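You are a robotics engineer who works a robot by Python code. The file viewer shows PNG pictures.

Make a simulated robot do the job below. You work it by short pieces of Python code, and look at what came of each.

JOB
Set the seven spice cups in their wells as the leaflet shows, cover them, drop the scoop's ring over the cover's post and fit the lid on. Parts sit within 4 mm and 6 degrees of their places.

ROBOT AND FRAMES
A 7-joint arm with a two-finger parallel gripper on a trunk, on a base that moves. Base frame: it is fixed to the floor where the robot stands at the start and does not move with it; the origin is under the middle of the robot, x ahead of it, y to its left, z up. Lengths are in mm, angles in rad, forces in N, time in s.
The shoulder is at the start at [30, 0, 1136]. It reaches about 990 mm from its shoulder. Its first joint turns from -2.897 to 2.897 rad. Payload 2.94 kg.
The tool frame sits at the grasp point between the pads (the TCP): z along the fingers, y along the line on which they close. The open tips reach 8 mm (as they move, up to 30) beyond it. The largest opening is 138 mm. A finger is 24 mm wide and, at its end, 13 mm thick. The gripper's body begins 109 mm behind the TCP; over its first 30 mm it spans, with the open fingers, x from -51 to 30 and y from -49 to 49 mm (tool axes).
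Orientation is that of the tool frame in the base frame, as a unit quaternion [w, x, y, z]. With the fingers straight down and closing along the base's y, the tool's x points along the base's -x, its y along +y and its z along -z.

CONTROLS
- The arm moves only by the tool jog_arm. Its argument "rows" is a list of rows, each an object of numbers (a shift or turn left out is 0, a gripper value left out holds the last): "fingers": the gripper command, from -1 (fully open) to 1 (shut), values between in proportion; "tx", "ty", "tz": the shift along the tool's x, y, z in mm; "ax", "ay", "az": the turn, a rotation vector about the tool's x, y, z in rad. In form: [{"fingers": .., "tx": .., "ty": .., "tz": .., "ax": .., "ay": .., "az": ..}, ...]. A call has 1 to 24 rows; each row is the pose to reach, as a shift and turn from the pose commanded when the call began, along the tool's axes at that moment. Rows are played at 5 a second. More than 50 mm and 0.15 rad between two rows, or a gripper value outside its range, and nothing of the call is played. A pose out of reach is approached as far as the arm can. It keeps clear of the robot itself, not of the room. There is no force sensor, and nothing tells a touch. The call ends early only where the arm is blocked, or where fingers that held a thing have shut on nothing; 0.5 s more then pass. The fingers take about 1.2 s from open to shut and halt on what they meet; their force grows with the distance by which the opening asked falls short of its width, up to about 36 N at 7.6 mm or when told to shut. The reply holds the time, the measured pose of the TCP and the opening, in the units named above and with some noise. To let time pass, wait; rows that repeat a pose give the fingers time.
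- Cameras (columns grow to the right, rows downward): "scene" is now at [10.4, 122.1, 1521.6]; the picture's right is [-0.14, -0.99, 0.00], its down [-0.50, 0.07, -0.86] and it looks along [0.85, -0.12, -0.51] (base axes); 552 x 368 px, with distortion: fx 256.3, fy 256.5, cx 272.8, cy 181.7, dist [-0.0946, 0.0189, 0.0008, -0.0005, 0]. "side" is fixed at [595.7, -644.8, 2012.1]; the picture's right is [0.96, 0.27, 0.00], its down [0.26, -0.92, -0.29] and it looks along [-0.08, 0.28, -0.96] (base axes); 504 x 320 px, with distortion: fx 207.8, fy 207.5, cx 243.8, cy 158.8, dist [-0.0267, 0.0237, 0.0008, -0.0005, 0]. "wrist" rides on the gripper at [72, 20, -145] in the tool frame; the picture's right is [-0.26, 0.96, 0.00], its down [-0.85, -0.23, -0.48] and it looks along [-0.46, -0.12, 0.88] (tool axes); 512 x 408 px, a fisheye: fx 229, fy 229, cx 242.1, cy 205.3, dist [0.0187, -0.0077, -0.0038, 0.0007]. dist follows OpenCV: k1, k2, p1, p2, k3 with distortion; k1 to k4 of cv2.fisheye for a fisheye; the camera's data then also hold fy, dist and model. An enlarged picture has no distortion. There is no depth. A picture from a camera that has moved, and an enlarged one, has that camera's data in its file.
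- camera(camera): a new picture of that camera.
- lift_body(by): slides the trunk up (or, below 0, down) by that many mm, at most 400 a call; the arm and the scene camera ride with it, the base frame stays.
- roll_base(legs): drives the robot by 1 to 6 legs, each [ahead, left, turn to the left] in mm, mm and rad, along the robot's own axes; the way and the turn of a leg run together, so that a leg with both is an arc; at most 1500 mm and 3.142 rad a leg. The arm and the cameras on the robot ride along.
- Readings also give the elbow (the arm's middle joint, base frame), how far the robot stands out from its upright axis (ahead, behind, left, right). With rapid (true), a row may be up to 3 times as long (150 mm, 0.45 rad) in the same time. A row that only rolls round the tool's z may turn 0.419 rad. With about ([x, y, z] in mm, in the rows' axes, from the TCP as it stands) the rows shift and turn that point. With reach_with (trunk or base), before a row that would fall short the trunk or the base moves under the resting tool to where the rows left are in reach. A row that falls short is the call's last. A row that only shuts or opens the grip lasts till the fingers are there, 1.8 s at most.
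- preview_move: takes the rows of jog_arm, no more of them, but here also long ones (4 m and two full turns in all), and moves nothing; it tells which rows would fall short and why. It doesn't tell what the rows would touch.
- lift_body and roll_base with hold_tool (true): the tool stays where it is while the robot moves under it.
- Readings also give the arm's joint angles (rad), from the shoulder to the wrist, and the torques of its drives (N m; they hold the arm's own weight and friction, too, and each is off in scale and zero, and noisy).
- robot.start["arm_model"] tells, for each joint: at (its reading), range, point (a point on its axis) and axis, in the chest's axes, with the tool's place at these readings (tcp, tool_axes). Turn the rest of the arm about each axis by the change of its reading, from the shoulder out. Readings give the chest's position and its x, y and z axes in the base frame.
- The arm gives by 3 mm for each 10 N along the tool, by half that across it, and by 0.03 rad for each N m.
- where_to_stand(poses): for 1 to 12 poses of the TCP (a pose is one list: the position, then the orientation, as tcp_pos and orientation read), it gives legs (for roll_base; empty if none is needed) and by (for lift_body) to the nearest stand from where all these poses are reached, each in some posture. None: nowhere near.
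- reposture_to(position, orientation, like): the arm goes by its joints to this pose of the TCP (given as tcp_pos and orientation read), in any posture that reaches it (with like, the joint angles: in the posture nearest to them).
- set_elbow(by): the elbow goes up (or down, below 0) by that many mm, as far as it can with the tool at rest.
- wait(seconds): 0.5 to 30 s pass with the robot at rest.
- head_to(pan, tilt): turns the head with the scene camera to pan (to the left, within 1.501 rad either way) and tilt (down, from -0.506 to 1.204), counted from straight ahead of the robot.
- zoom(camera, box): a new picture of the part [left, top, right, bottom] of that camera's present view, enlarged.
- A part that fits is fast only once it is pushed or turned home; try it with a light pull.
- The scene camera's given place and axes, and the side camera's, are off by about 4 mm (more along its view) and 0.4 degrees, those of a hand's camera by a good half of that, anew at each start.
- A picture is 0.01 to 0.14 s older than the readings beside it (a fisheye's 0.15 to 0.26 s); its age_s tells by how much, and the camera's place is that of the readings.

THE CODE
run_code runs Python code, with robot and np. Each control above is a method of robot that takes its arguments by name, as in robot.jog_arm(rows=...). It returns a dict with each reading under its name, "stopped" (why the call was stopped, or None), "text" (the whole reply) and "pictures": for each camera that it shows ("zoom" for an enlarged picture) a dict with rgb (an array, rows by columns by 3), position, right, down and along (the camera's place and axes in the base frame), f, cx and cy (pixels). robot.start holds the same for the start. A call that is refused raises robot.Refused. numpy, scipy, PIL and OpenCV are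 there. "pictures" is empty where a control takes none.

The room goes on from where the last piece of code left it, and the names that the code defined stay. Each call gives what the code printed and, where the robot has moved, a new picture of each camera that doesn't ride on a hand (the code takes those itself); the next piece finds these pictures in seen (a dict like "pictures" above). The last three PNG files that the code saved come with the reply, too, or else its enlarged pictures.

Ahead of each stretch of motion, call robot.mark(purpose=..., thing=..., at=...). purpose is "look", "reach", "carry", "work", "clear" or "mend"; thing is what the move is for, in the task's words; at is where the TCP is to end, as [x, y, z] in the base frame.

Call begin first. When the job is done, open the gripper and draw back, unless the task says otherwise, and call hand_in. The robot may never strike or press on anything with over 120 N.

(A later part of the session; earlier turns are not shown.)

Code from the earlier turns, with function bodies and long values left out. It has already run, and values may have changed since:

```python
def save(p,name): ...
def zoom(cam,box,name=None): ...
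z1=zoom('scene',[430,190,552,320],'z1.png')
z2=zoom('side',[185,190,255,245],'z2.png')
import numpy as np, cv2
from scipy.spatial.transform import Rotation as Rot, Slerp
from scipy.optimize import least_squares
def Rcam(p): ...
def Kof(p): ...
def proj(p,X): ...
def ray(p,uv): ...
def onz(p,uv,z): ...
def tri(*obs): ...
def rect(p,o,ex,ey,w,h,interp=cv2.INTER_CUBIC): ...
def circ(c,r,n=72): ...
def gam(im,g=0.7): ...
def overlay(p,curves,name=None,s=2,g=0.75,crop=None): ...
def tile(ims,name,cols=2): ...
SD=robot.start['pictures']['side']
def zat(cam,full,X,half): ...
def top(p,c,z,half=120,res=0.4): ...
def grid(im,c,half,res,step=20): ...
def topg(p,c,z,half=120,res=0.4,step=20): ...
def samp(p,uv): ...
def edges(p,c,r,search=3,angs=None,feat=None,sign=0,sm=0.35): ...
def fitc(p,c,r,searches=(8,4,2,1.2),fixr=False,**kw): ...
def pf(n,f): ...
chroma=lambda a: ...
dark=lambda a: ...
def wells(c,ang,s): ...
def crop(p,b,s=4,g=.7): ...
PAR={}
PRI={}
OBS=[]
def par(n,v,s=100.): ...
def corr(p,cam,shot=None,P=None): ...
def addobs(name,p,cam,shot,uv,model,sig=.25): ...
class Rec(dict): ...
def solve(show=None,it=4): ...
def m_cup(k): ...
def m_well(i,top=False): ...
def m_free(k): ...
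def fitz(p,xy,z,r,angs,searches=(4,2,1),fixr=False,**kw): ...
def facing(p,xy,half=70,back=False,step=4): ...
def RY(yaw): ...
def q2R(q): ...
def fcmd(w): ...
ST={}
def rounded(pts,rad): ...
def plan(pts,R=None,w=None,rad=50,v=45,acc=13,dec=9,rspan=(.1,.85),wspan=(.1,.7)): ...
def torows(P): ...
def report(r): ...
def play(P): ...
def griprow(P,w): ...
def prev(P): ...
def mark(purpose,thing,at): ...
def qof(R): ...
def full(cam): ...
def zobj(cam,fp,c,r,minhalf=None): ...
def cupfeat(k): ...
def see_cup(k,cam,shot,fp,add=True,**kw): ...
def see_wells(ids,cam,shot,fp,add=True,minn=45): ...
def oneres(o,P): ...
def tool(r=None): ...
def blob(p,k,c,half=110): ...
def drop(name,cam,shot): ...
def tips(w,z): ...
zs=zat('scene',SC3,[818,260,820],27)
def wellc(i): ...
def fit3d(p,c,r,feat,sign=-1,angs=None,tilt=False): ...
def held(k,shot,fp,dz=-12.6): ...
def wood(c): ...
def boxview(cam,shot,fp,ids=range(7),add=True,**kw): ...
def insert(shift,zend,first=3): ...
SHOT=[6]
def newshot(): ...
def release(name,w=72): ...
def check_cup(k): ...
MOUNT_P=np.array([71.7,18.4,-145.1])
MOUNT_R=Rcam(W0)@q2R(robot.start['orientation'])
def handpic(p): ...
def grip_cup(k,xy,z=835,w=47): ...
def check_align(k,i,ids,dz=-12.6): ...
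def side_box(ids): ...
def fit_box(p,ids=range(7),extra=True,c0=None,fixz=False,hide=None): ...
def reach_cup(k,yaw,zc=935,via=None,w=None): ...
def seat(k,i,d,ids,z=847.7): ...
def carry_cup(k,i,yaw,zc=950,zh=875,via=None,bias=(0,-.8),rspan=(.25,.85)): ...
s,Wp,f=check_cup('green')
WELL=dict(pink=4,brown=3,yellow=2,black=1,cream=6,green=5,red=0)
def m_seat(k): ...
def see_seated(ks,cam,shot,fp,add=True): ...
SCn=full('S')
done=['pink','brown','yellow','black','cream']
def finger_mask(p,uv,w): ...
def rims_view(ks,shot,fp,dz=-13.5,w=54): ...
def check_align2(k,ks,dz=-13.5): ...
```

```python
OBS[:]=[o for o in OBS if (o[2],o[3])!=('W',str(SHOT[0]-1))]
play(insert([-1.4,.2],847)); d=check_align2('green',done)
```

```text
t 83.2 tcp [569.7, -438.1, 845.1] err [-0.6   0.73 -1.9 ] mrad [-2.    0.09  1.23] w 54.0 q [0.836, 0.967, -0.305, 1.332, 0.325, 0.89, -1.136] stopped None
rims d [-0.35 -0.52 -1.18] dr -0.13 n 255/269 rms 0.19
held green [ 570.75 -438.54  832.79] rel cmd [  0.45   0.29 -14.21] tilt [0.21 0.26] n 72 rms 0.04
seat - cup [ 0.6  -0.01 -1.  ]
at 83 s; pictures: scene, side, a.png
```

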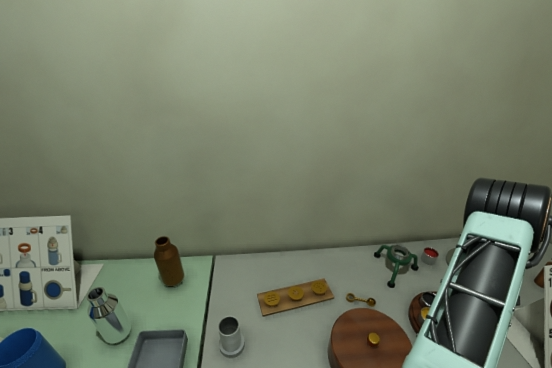

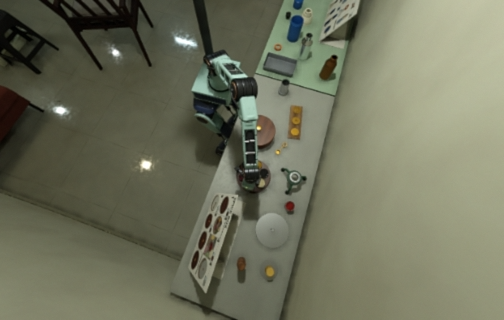

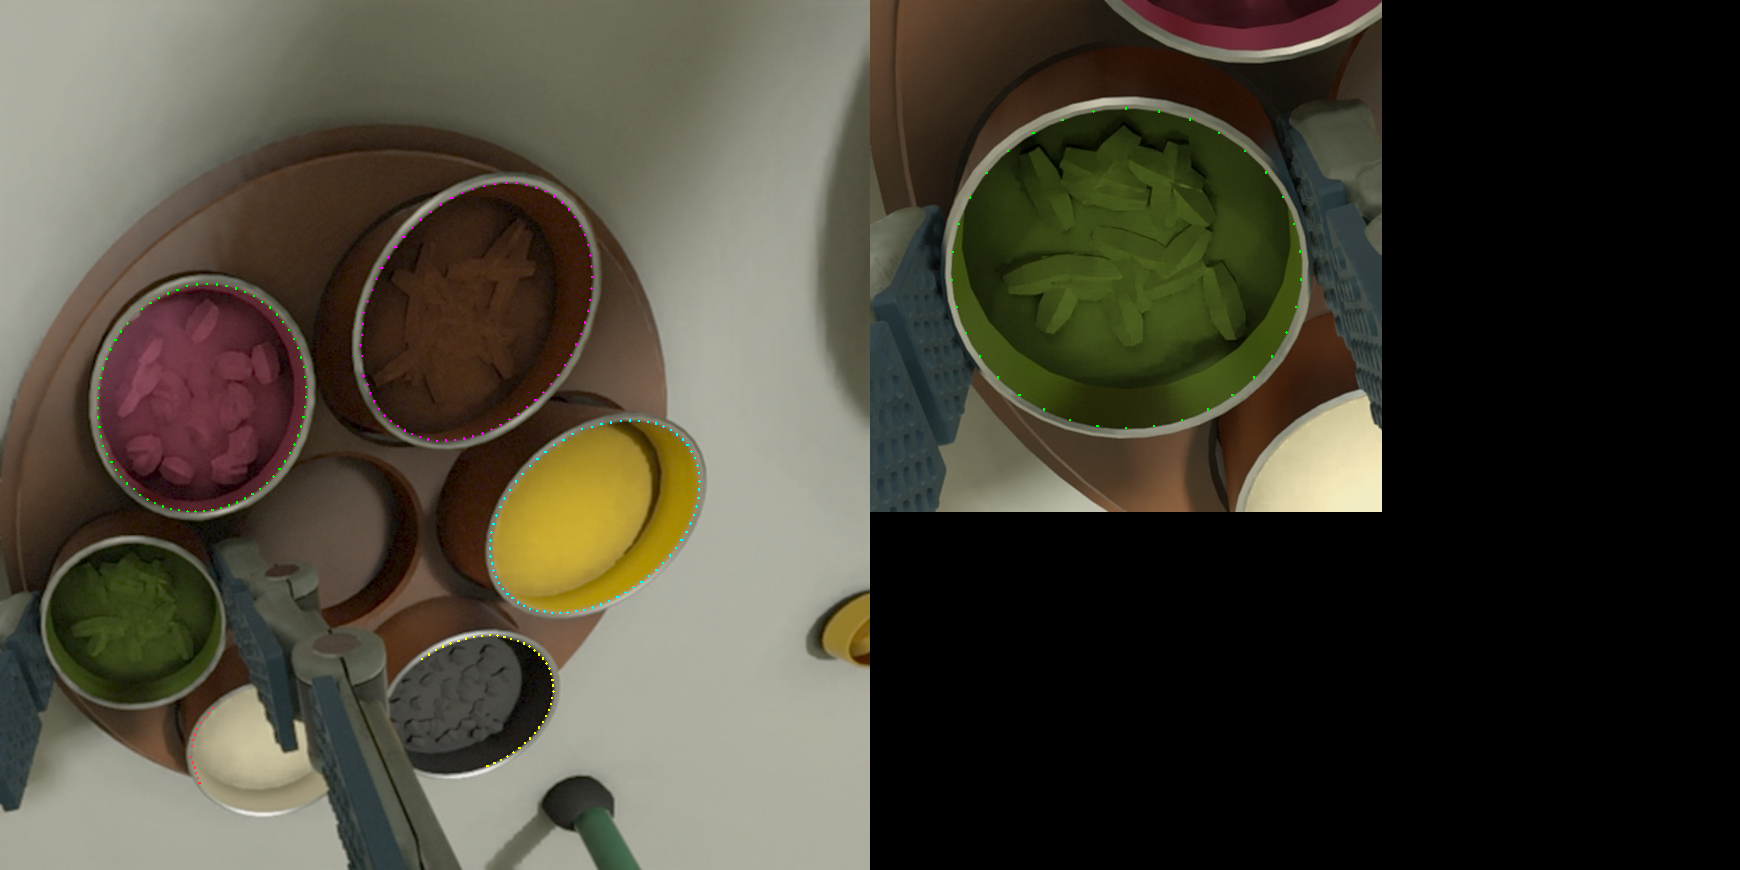

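```python
solve(show=['red','cover','ring','bowl','lid','box'])
poses=[[*map(float,PAR[k][:2]),z]+qof(RY(y)) for k,y,zs_ in (('red',-5,(845,940)),('cover',-20,(815,920)),('ring',60,(810,)),('lid',0,(880,1000)),('box',-35,(860,))) for z in zs_]
print(robot.where_to_stand(poses=poses)['text'])
zl=zoom('wrist',[170,150,250,230]); zr=zoom('wrist',[250,130,330,210])
tile([crop(zl,[100,100,400,400],3,.45),crop(zr,[60,100,360,400],3,.45)],'a.png')
```

```text
box [ 577.39 -376.32  806.88] +- [0.45 0.44 1.9 ]
red [ 820.04 -493.98] +- [0.59 0.55]
lid [ 535.21 -101.54  849.59  100.93] +- [0.57 0.57 1.94 0.45]
ring [ 715.51 -128.2   790.63   13.84] +- [0.65 0.57 2.01 0.53]
bowl [ 686.36 -187.11  789.76   13.72] +- [0.67 0.65 2.06 0.65]
cover [ 757.4  -646.1   788.07   92.95] +- [0.72 0.7  2.08 0.66]
worst [(0.43, 'cream', 'S', '0'), (0.39, 'yellow', 'D', '0'), (0.37, 'green', 'D', '0'), (0.36, 'brown', 'D', '0')]
legs: [[0.0, -450.0, 0.0]]
by: 0.0
at 83 s; pictures: scene, side, a.png
```

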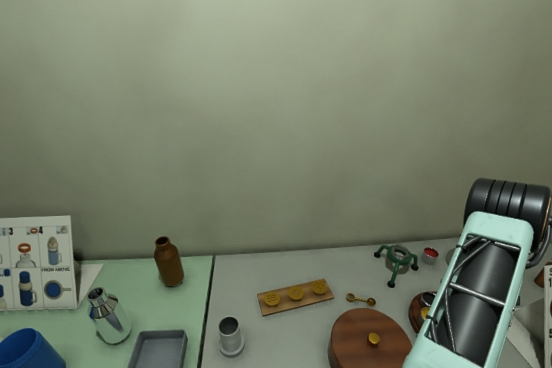

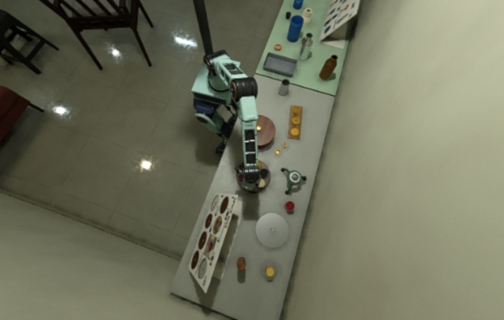

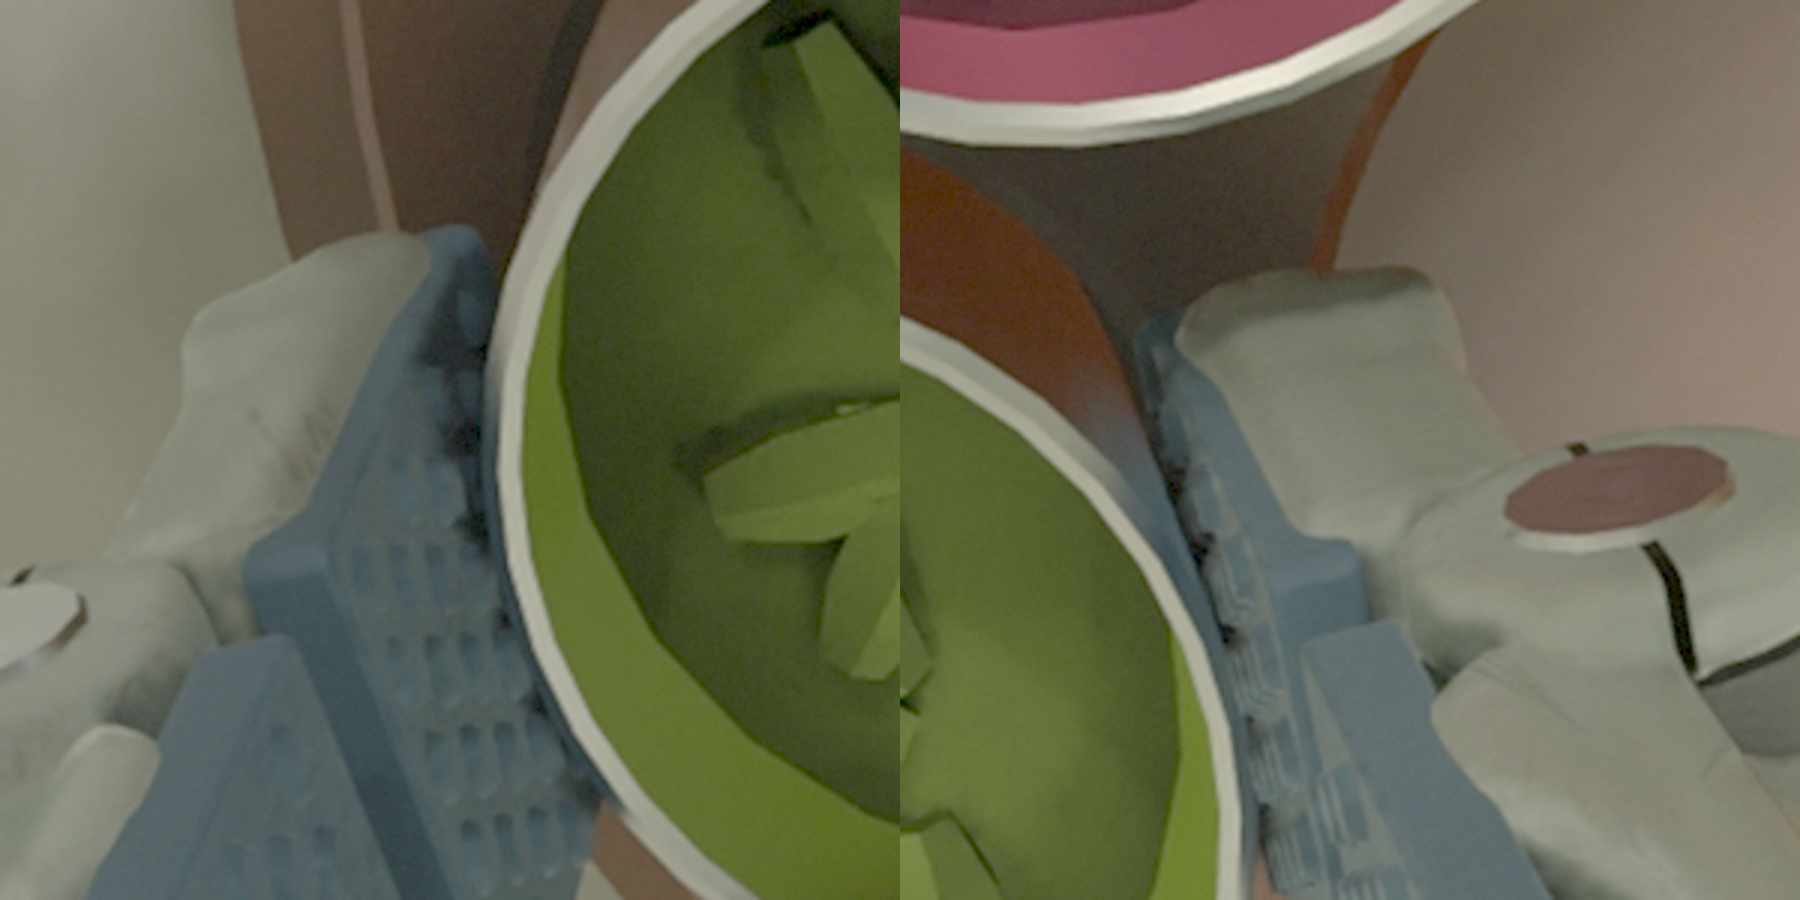

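```python
def toolray(p,uv):
    Rt=Rcam(p).T@MOUNT_R; q=corr(dict(p,position=Rt@MOUNT_P),'W'); return Rt.T@q['position'],Rt.T@ray(q,uv)[0]
for n,p,uv,sg in (('L',zl,[100+478/3,100+230/3],-1),('R',zr,[60+237/3,100+325/3],1)):
    o,d=toolray(p,uv); print(n,'on y',o+d*(sg*27.5-o[1])/d[1],'on x',o+d*(12-o[0])/d[0])
# scene view of first grip (cmd 819.5,250,835)
p=corr(zs,'S','3'); Rg=RY(-5); Tg=np.array([819.5,250,835])
for uv in ([170+272/4,90+601/4],[170+711/4,90+579/4]):
    o=Rg.T@(p['position']-Tg); d=Rg.T@ray(p,uv)[0]; print('scene on x',o+d*(12-o[0])/d[0])
z=zobj('W',full('W'),ST['p']+[0,0,-13],36); f=fit3d(corr(handpic(z),'W'),ST['p']+[0,0,-13],25.4,chroma); print('rim in tool',ST['R'].T@(f['c3']-ST['p']))
AM=robot.start['arm_model']
def fk(q):
    Rr=np.eye(3); t=np.zeros(3); pts=[]
    for i in range(7):
        a=Rr@np.array(AM['axis'][i]); c=Rr@np.array(AM['point'][i])+t; pts.append(c)
        Q=Rot.from_rotvec(a/np.linalg.norm(a)*(q[i]-AM['at'][i])).as_matrix(); Rr=Q@Rr; t=Q@(t-c)+c
    return Rr@np.array(AM['tcp'])+t,Rr@np.array(AM['tool_axes']).T,np.array(pts)
def ik(p,R,chest,q0):
    lo,hi=np.array(AM['range']).T
    def res(q):
        t,Rr,_=fk(q); return np.r_[t+chest-p,300*Rot.from_matrix(Rr@R.T).as_rotvec(),5*(q[2]+.3)]
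    s=least_squares(res,np.clip(q0,lo+1e-3,hi-1e-3),bounds=(lo,hi)); return s.x,np.linalg.norm(s.fun[:6])
for base in ([205,-250],[205,-300],[225,-375]):
    print(base)
    for k,y,zz in (('red',-5,845),('cover',-20,815),('ring',64,808),('ring',-116,808),('lid',0,882),('box',-35,850),('box',55,870),('box',-125,870)):
        q,e=ik(np.r_[PAR[k][:2],zz],RY(y),np.r_[base,1134],[0,.8,-.3,1.5,.3,.8,0]); print('  ',k,y,q,'%.1f'%e)
```

```text
L on y [ 10.81 -27.5   31.26] on x [ 12.   -26.57  27.63]
R on y [ 7.14 27.5  43.49] on x [12.   26.71 28.57]
scene on x [12.   27.56 31.  ]
scene on x [ 12.   -26.98  31.01]
rim in tool [-0.94 -0.31 12.59]
[205, -250]
   red -5 [ 0.24  1.05 -0.3   1.14  0.31  0.99 -0.48] 0.0
   cover -20 [ 0.51  1.17 -0.3   0.99  0.33  1.02 -0.45] 0.0
   ring 64 [-0.48  0.83 -0.3   1.79  0.4   0.59 -1.18] 0.0
   ring -116 [-0.48  0.83 -0.3   1.79  0.4   0.59  1.96] 0.0
   lid 0 [-0.73  0.38 -0.3   2.35  0.26  0.44  0.22] 0.0
   box -35 [ 0.09  0.52 -0.3   2.26  0.38  0.41 -0.09] 0.0
   box 55 [ 0.09  0.46 -0.3   2.26  0.3   0.46 -1.59] 0.0
   box -125 [ 0.09  0.46 -0.3   2.26  0.3   0.46  1.55] 0.0
[205, -300]
   red -5 [ 0.15  1.01 -0.3   1.25  0.32  0.93 -0.42] 0.0
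   cover -20 [ 0.42  1.09 -0.3   1.18  0.33  0.92 -0.42] 0.0
   ring 64 [-0.57  0.85 -0.3   1.73  0.39  0.62 -1.07] 0.0
   ring -116 [-0.57  0.85 -0.3   1.73  0.39  0.62  2.07] 0.0
   lid 0 [-0.85  0.42 -0.3   2.27  0.26  0.48  0.34] 0.0
   box -35 [-0.05  0.5  -0.3   2.31  0.39  0.38  0.04] 0.0
   box 55 [-0.05  0.44 -0.3   2.31  0.3   0.43 -1.46] 0.0
   box -125 [-0.05  0.44 -0.3   2.31  0.3   0.43  1.68] 0.0
[225, -375]
   red -5 [ 0.01  0.91 -0.3   1.45  0.32  0.83 -0.33] 0.0
   cover -20 [ 0.3   0.95 -0.3   1.47  0.35  0.77 -0.38] 0.0
   ring 64 [-0.71  0.87 -0.3   1.68  0.38  0.65 -0.91] 0.0
   ring -116 [-0.71  0.87 -0.3   1.68  0.38  0.65  2.23] 0.0
   lid 0 [-1.03  0.47 -0.3   2.17  0.27  0.53  0.53] 0.0
   box -35 [-0.27  0.46 -0.3   2.4   0.41  0.33  0.22] 0.0
   box 55 [-0.27  0.39 -0.3   2.4   0.31  0.39 -1.25] 0.0
   box -125 [-0.27  0.39 -0.3   2.4   0.31  0.39  1.89] 0.0
at 83 s; pictures: 267_zoom.png
```

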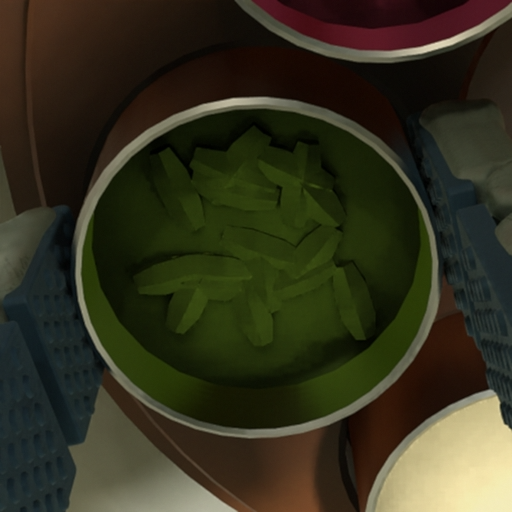

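```python
up=ST['p']+[0,0,65]
mark('clear','green spice cup',up); P=griprow([],72)+plan([up]); play(P)
before=np.array(ST['last']['tcp_pos'])
mark('reach','red spice cup',up)
r=robot.roll_base(legs=[[-20,-365,0]],hold_tool=True); print(r['text']); report(r)
s,Wp=newshot(); save(Wp,'w.png'); print('cam vs cmd',ST['R'].T@(Wp['position']-ST['p']))
```

```text
t 85.1 tcp [569.4, -438.5, 910.2] err [-0.9   0.33 -1.8 ] mrad [-2.09 -1.91  1.23] w 71.8 q [0.827, 0.864, -0.325, 1.325, 0.291, 0.998, -1.117] stopped None
time_s: 92.8
tcp_pos: [566.1, -447.1, 910.6]
orientation: [0.001, 0.048, 0.999, 0.0]
gripper_width: 71.8
joint angles: [0.124, 0.36, -0.326, 2.253, 0.213, 0.557, -0.527]
joint torques: [-0.53, -11.54, -0.39, -4.7, 0.03, 0.01, 0.05]
elbow: [389.4, -325.6, 1459.8]
trunk travel left (down, up): [-356.0, 97.0]
robot x, y, heading: [203.1, -298.6, -0.017]
stands out: [417.0, 283.0, 283.0, 283.0]
chest position: [205.2, -295.9, 1136.8]
chest axes: [[0.9999, -0.0102, -0.0001], [0.0102, 0.9999, 0.0003], [0.0001, -0.0003, 1.0]]
head pan, tilt: [-0.141, 0.531]
t 92.8 tcp [566.1, -447.1, 910.6] err [-4.2  -8.27 -1.4 ] mrad [-0.09 -2.   -8.76] w 71.8 q [0.124, 0.36, -0.326, 2.253, 0.213, 0.557, -0.527] stopped None
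cam vs cmd [  75.21   11.72 -144.2 ]
at 93 s; pictures: scene, side, w.png
```

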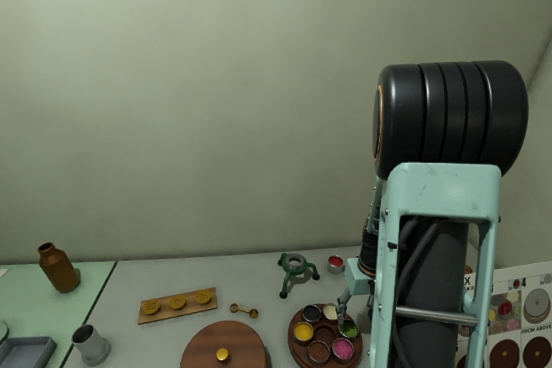

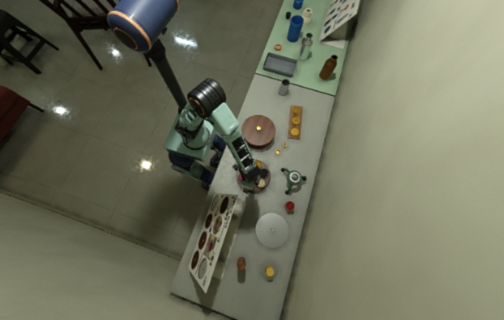

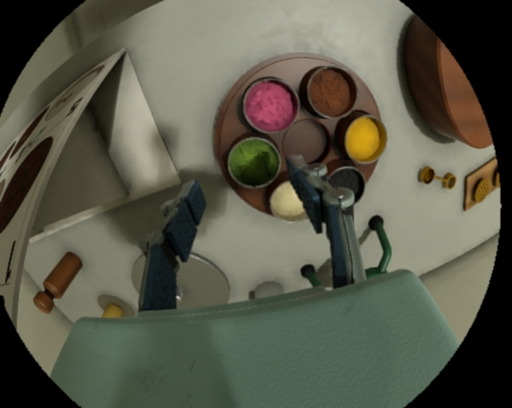

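```python
Rn=Rcam(Wp).T@MOUNT_R; print('cam-based rot',Rot.from_matrix(Rn@RY(-5).T).as_rotvec()*1e3)
ST['R']=RY(-5-np.degrees(.0095)); ST['p']=np.array(r['tcp_pos'])
t,im=rims_view(done,s,Wp,dz=None,w=72)
pc=Wp['position']-ST['R']@MOUNT_P
print('tcp est: reading',np.array(r['tcp_pos'])-[-.3,1.3,-.7],'cam',pc,'cam+rims',pc-t)
ST['p']=(np.array(r['tcp_pos'])-[-.3,1.3,-.7]+pc+(pc-t-[0,0,.7]))/3; print(ST['p'])
SCn=full('S'); done.append('green')
ims=[see_seated(['green','pink','brown','yellow'],'W',s,Wp).resize((700,700)),see_seated(['pink','brown','yellow','black'],'S',s,SCn).resize((828,558)),see_cup('red','S',s,SCn),see_cup('red','D',s,SD,add=False)]
PRI['shotW'+s][1][:]=[.8]*3+[.0012]*3
solve(show=['zseat','zrim','box','red','in_green','camW','camS','shotW'+s,'shotS'+s]); print('green off well',PAR['in_green']-wellc(5)[:2])
tile(ims,'a.png')
zc=zobj('W',Wp,[757,-646,795],60); zc_shot=s; crop(zc,[0,0,512,512],2).save('b.png')
```

```text
cam-based rot [-4.14  0.04 -9.47]
rims d [-0.42  0.34  1.51] dr -0.09 n 245/264 rms 0.17
tcp est: reading [ 566.4 -448.4  911.3] cam [ 565.99 -445.84  911.1 ] cam+rims [ 566.41 -446.18  909.59]
[ 566.26 -446.81  910.43]
green W off well [-1.16  0.5 ] [ 570.55 -437.53  832.98] r 25.33 n 72 rms 0.12
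pink W off well [0.29 0.06] [ 521.38 -402.18  832.98] r 25.37 n 72 rms 0.08
brown W off well [-0.95  2.09] [ 525.83 -338.44  832.98] r 25.43 n 72 rms 0.11
yellow W off well [1.17 1.32] [ 584.25 -313.28  832.98] r 25.70 n 72 rms 0.16
pink S off well [ 0.6 -1. ] [ 521.7  -403.25  832.98] r 25.30 n 72 rms 0.15
brown S off well [-0.64  0.57] [ 526.14 -339.96  832.98] r 25.28 n 70 rms 0.14
yellow S off well [ 1.16 -0.19] [ 584.24 -314.78  832.98] r 25.48 n 72 rms 0.19
black S off well [-1.08 -0.8 ] [ 632.61 -351.19  832.98] r 25.31 n 72 rms 0.11
red S25 d=[ 0.05 -0.15] [ 820.09 -494.13  821.3 ] r 25.21 n 72 rms 0.26
red D25 d=[-0.06  0.14] [ 819.97 -493.84  821.3 ] r 24.89 n 72 rms 0.17
camS [0.44 1.57 7.4  8.07 2.19 2.57] +- [0.79 1.68 1.19 0.79 0.88 0.64]
camW [-0.13  2.83  1.52  1.92 -6.56 -1.59] +- [0.47 0.96 1.68 0.75 0.77 0.78]
zrim [821.29] +- [1.92]
box [ 577.34 -376.32  806.89] +- [0.44 0.43 1.9 ]
red [ 820. -494.] +- [0.57 0.53]
zseat [833.49] +- [1.93]
in_green [ 570.46 -438.02] +- [0.54 0.55]
shotW25 [-0.32  0.11  0.61 -0.19 -0.31 -0.09] +- [0.41 0.43 0.57 1.14 1.13 1.14]
shotS25 [-0.1   0.    0.05 -0.03 -0.02  0.34] +- [0.36 0.37 0.38 0.52 0.54 0.67]
worst [(0.42, 'cream', 'S', '0'), (0.38, 'yellow', 'D', '0'), (0.37, 'green', 'D', '0'), (0.37, 'brown', 'D', '0')]
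green off well [-1.19  0.01]
at 93 s; pictures: a.png, b.png
```

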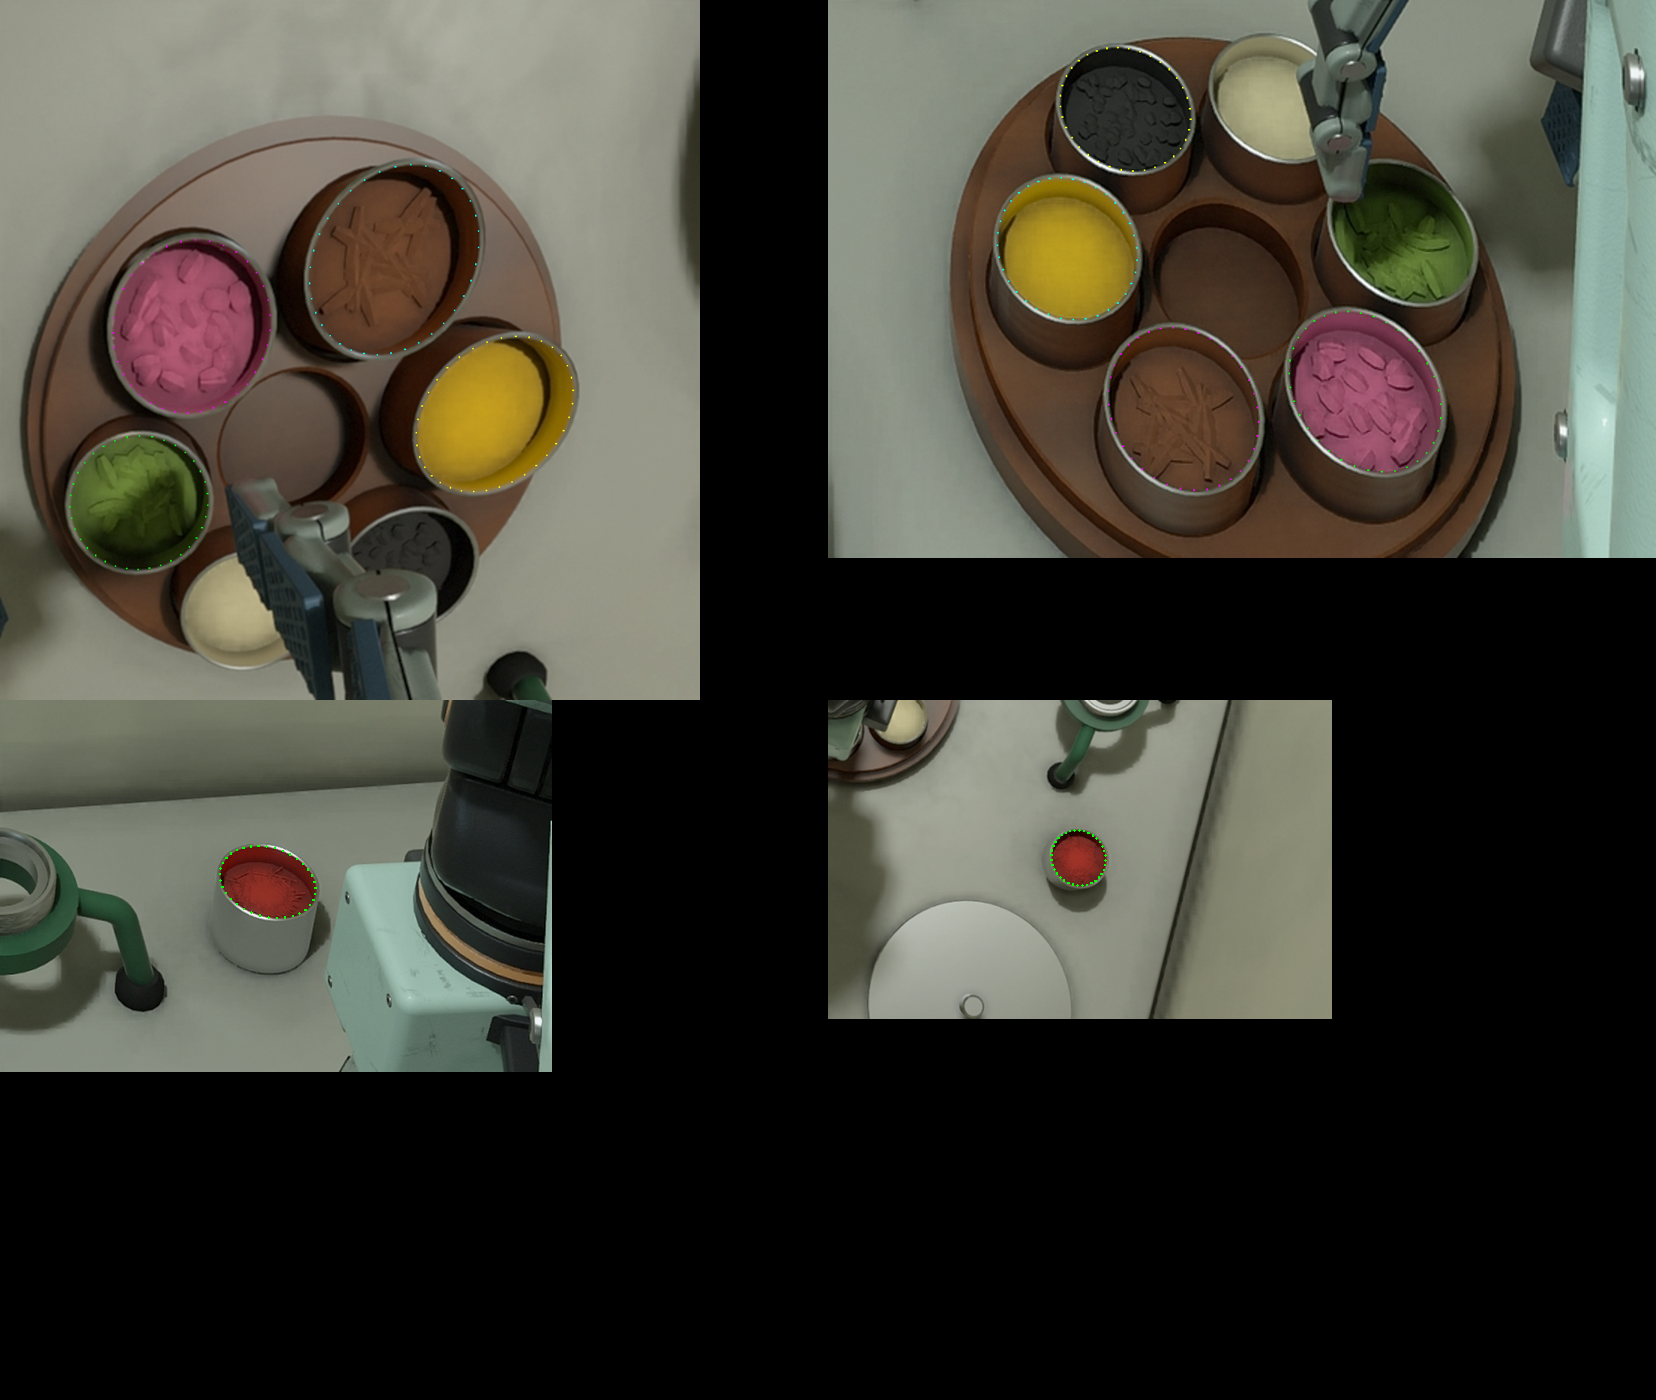

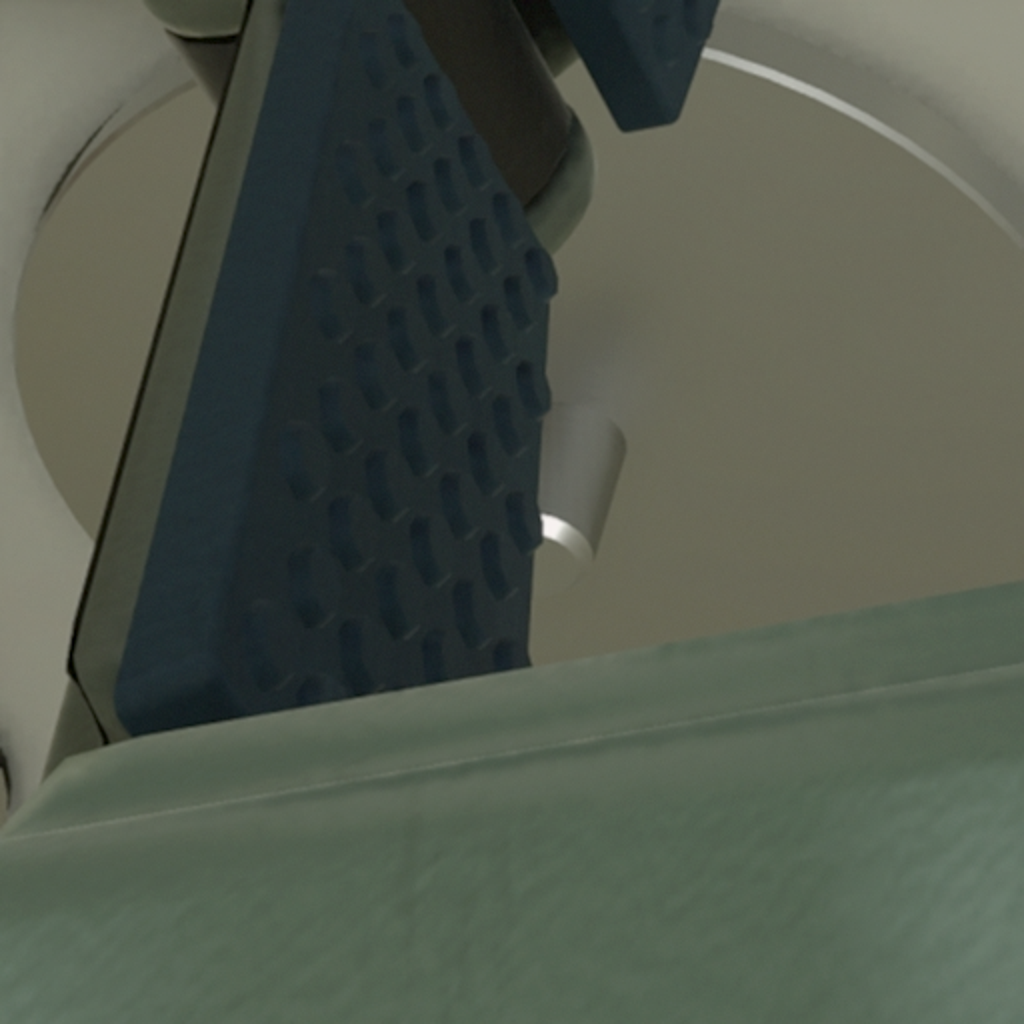

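```python
x,y=PAR['red']
P=plan([[x,y,910],[x,y,866]],RY(-35.3),rad=45,rspan=(.05,.8)); prev(P)
mark('reach','red spice cup',[x,y,844]); r=play(P)
s,Wp,f=check_cup('red')
z=zobj('W',Wp,np.r_[PAR['red'],PAR['zrim']],40); fh=fit3d(corr(handpic(z),'W'),np.r_[PAR['red'],PAR['zrim']],25.4,chroma); print('rim rel hand',fh['c3']-ST['p'])
zc=zobj('W',Wp,[757,-646,795],70); zc_shot=s; crop(zc,[0,0,512,512],2).save('b.png')
```

```text
11 rows: every row is in reach
t 95.9 tcp [819.7, -492.9, 868.3] err [-0.3  1.1  2.3] mrad [ 1.3  -2.51  4.85] w 71.8 q [0.113, 0.986, -0.36, 1.237, 0.363, 0.979, 0.075] stopped None
cam vs cmd [  71.62   19.13 -147.5 ]
red [ 821.58 -492.18  822.37] d [1.58 1.82 1.08] rel cmd [  1.58   1.82 -43.63] n 72 rms 0.09
red D26 d=[0.17 0.38] [ 820.17 -493.61  821.29] r 24.99 n 47 rms 0.35
rim rel hand [  0.52   1.06 -46.15]
at 96 s; pictures: scene, side, w.png, a.png, b.png
```

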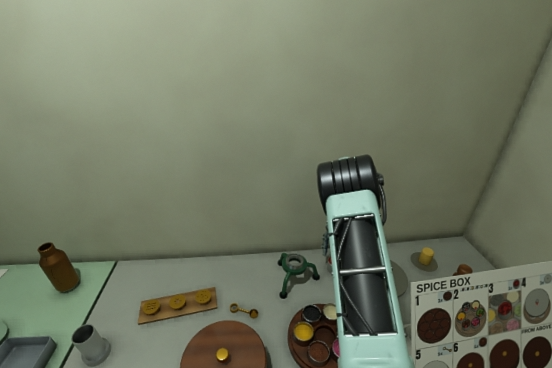

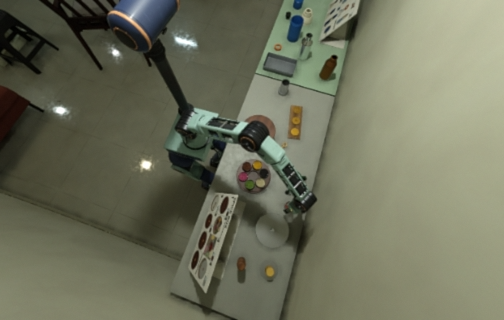

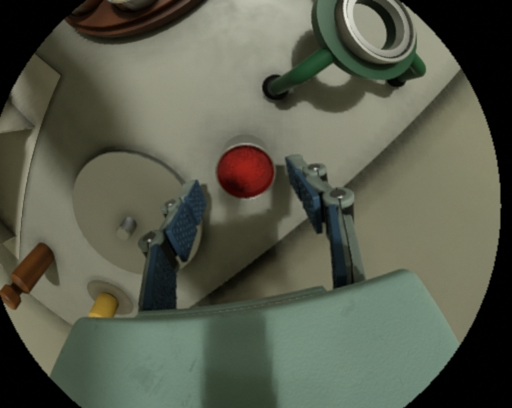

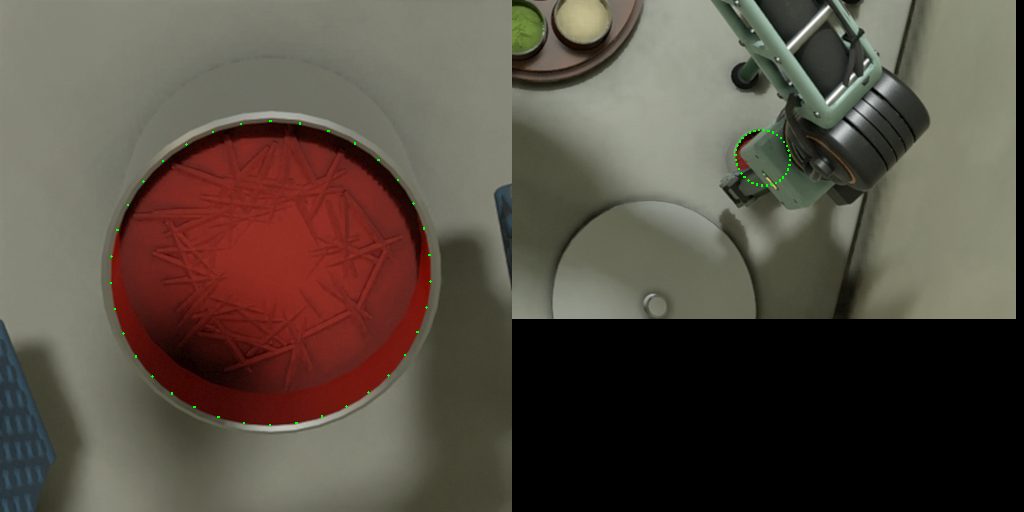

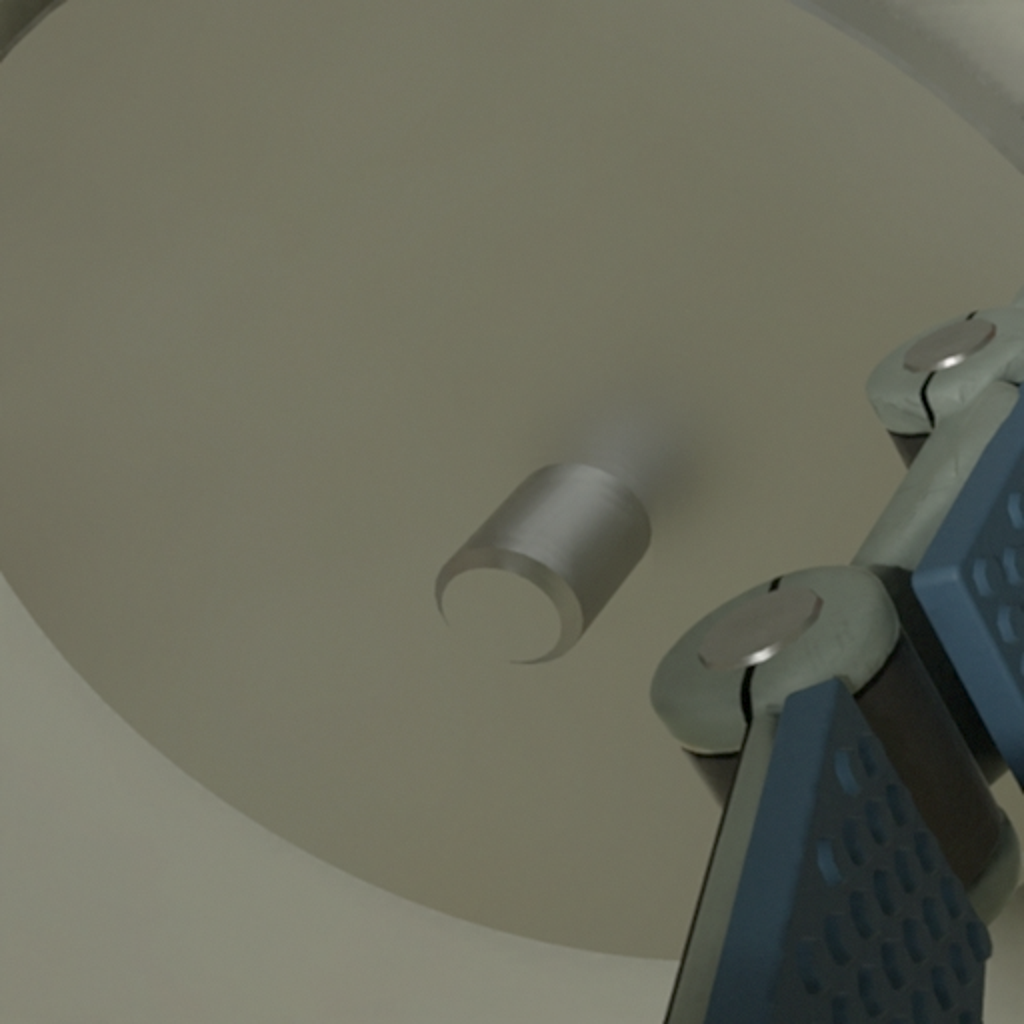

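```python
ST['p']=ST['p']+[0,0,1.8]; ST['R']=Rot.from_rotvec([0,0,.004]).as_matrix()@ST['R']
im=see_seated(done,'D',s,SD); z=side_box([0]); see_cup('red','W',s,Wp); PRI['shotW'+s][1][:]=[.8]*3+[.0012]*3
solve(show=['zseat','box']+['in_'+k for k in done])
zcov=zobj('W',Wp,[757,-646,788],100)
zleaf=zoom('scene',[410,280,495,368]); crop(zleaf,[0,0,552,372],2).save('leaf.png')
g=np.array([820.5,-493.5,844]); mark('reach','red spice cup',g)
r=play(griprow(plan([g],RY(-35.3)),46))
s,Wp=newshot(); z=zobj('W',Wp,np.r_[PAR['red'],PAR['zrim']],48); fh=fit3d(corr(handpic(z),'W'),np.r_[PAR['red'],PAR['zrim']],25.4,chroma); print('rim rel hand',fh['c3']-ST['p'],fh['tilt'])
crop(z,[0,0,512,512],2,.55).save('a.png')
```

```text
pink D off well [ 0.45 -0.45] [ 521.5  -402.7   833.49] r 24.79 n 72 rms 0.21
brown D off well [-0.73  1.01] [ 526.01 -339.52  833.49] r 24.74 n 68 rms 0.20
yellow D off well [1.2  0.32] [ 584.24 -314.29  833.49] r 25.14 n 68 rms 0.29
black D off well [-1.2  -0.26] [ 632.44 -350.65  833.49] r 24.81 n 71 rms 0.17
cream D off well [-0.34  0.76] [ 627.6  -411.35  833.49] r 25.10 n 68 rms 0.27
green D off well [-1.05  0.17] [ 570.6  -437.86  833.49] r 24.90 n 70 rms 0.19
side: wells [0] [[-0.11 -0.11 63.  ]]
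red W26 d=[1.85 1.5 ] [ 821.85 -492.5   821.29] r 25.55 n 72 rms 0.10
box [ 577.52 -376.32  806.88] +- [0.44 0.43 1.89]
zseat [833.48] +- [1.93]
in_pink [ 521.77 -402.75] +- [0.45 0.44]
in_brown [ 526.23 -339.49] +- [0.45 0.45]
in_yellow [ 584.36 -314.31] +- [0.47 0.48]
in_black [ 632.63 -350.72] +- [0.47 0.46]
in_cream [ 627.67 -411.33] +- [0.5  0.49]
in_green [ 570.77 -437.87] +- [0.48 0.47]
worst [(0.43, 'cream', 'S', '0'), (0.38, 'yellow', 'D', '0'), (0.38, 'green', 'D', '0'), (0.37, 'brown', 'D', '0')]
t 97.9 tcp [820.4, -492.7, 844.6] err [-0.1  0.8  0.6] mrad [-1.91  0.61 -5.9 ] w 53.7 q [0.115, 1.026, -0.353, 1.232, 0.372, 0.944, 0.084] stopped None
rim rel hand [ -0.26  -0.3  -22.54] [ 0.12 -0.5 ]
at 98 s; pictures: scene, side, leaf.png, a.png
```

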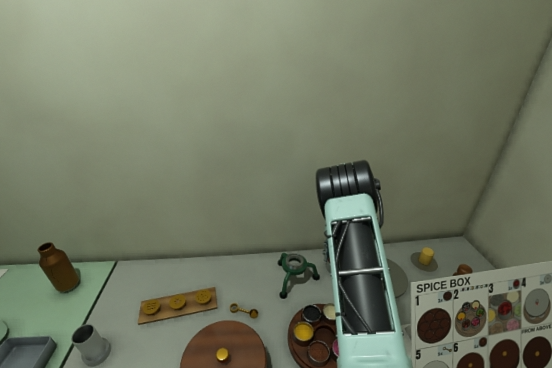

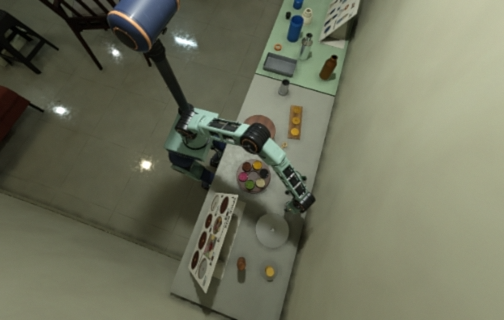

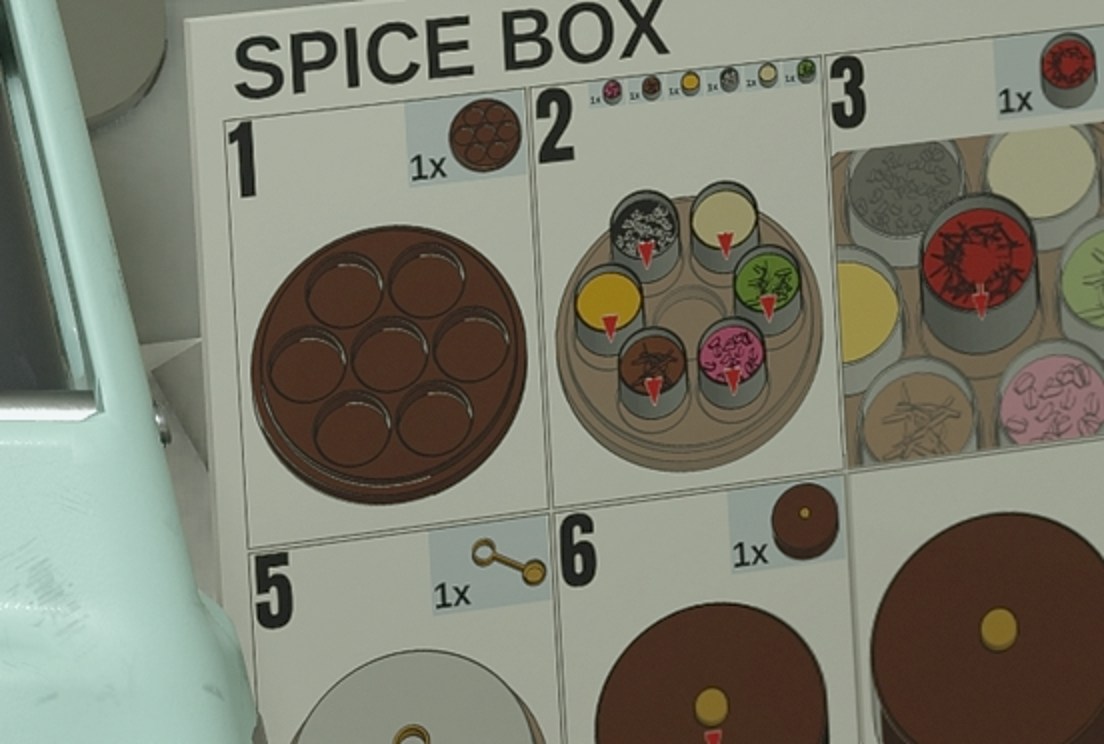

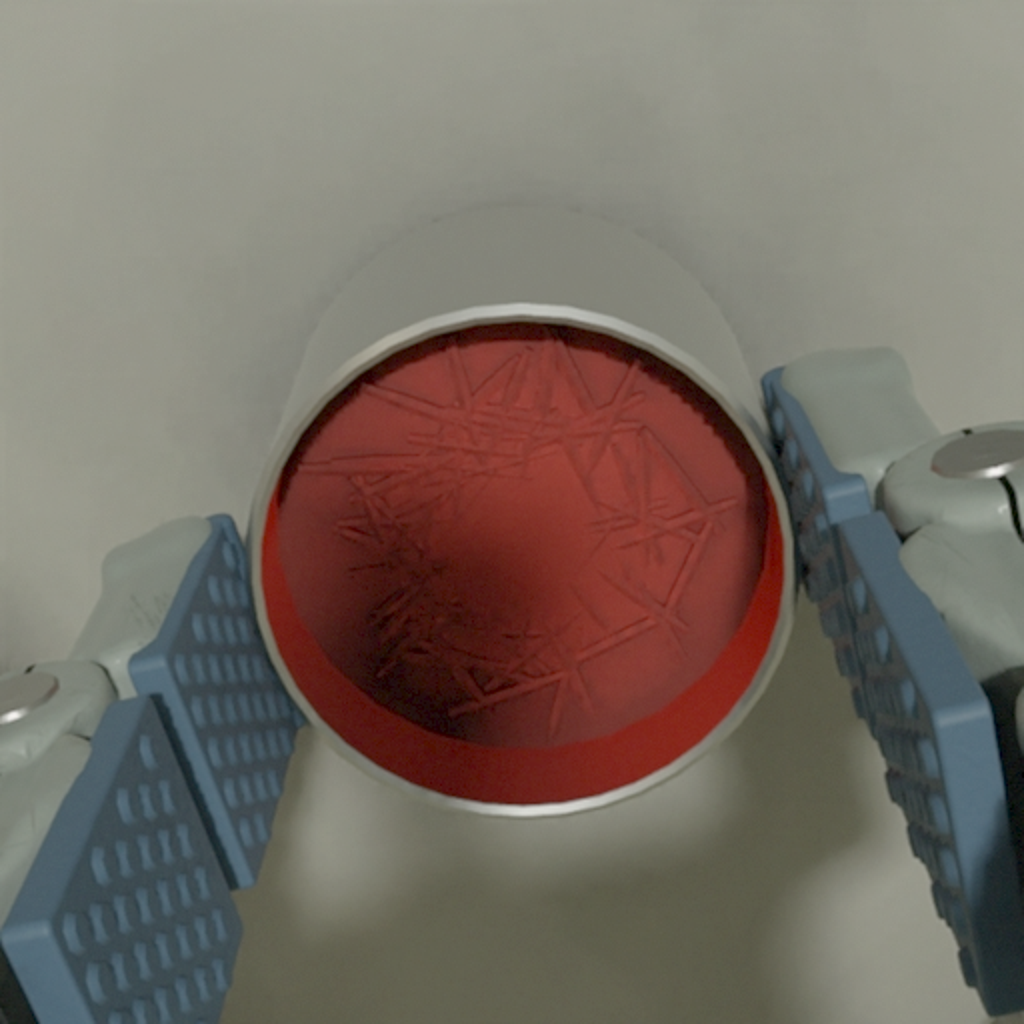

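```python
x,y,_=wellc(0); p0=ST['p'].copy()
P=plan([[p0[0],p0[1],940],[x,y,940],[x,y,885]],rad=[45,32],v=35,acc=9,dec=6); prev(P)
mark('carry','red spice cup',[x,y,863]); r=play(P)
d=check_align2('red',done,dz=-22.5)
```

```text
16 rows: every row is in reach
t 101.5 tcp [579.0, -374.9, 883.2] err [ 1.48  1.42 -1.8 ] mrad [ 0.61  1.91 -5.9 ] w 53.7 q [-0.129, 0.417, -0.382, 2.297, 0.337, 0.476, 0.084] stopped None
rims d [-0.63 -0.63 -1.03] dr -0.12 n 234/240 rms 0.17
held red [ 578.84 -376.03  860.8 ] rel cmd [  1.31   0.29 -24.2 ] tilt [-0.32 -0.05] n 72 rms 0.06
seat - cup [ -1.94  -0.93 -28.34]
at 101 s; pictures: scene, side, a.png
```

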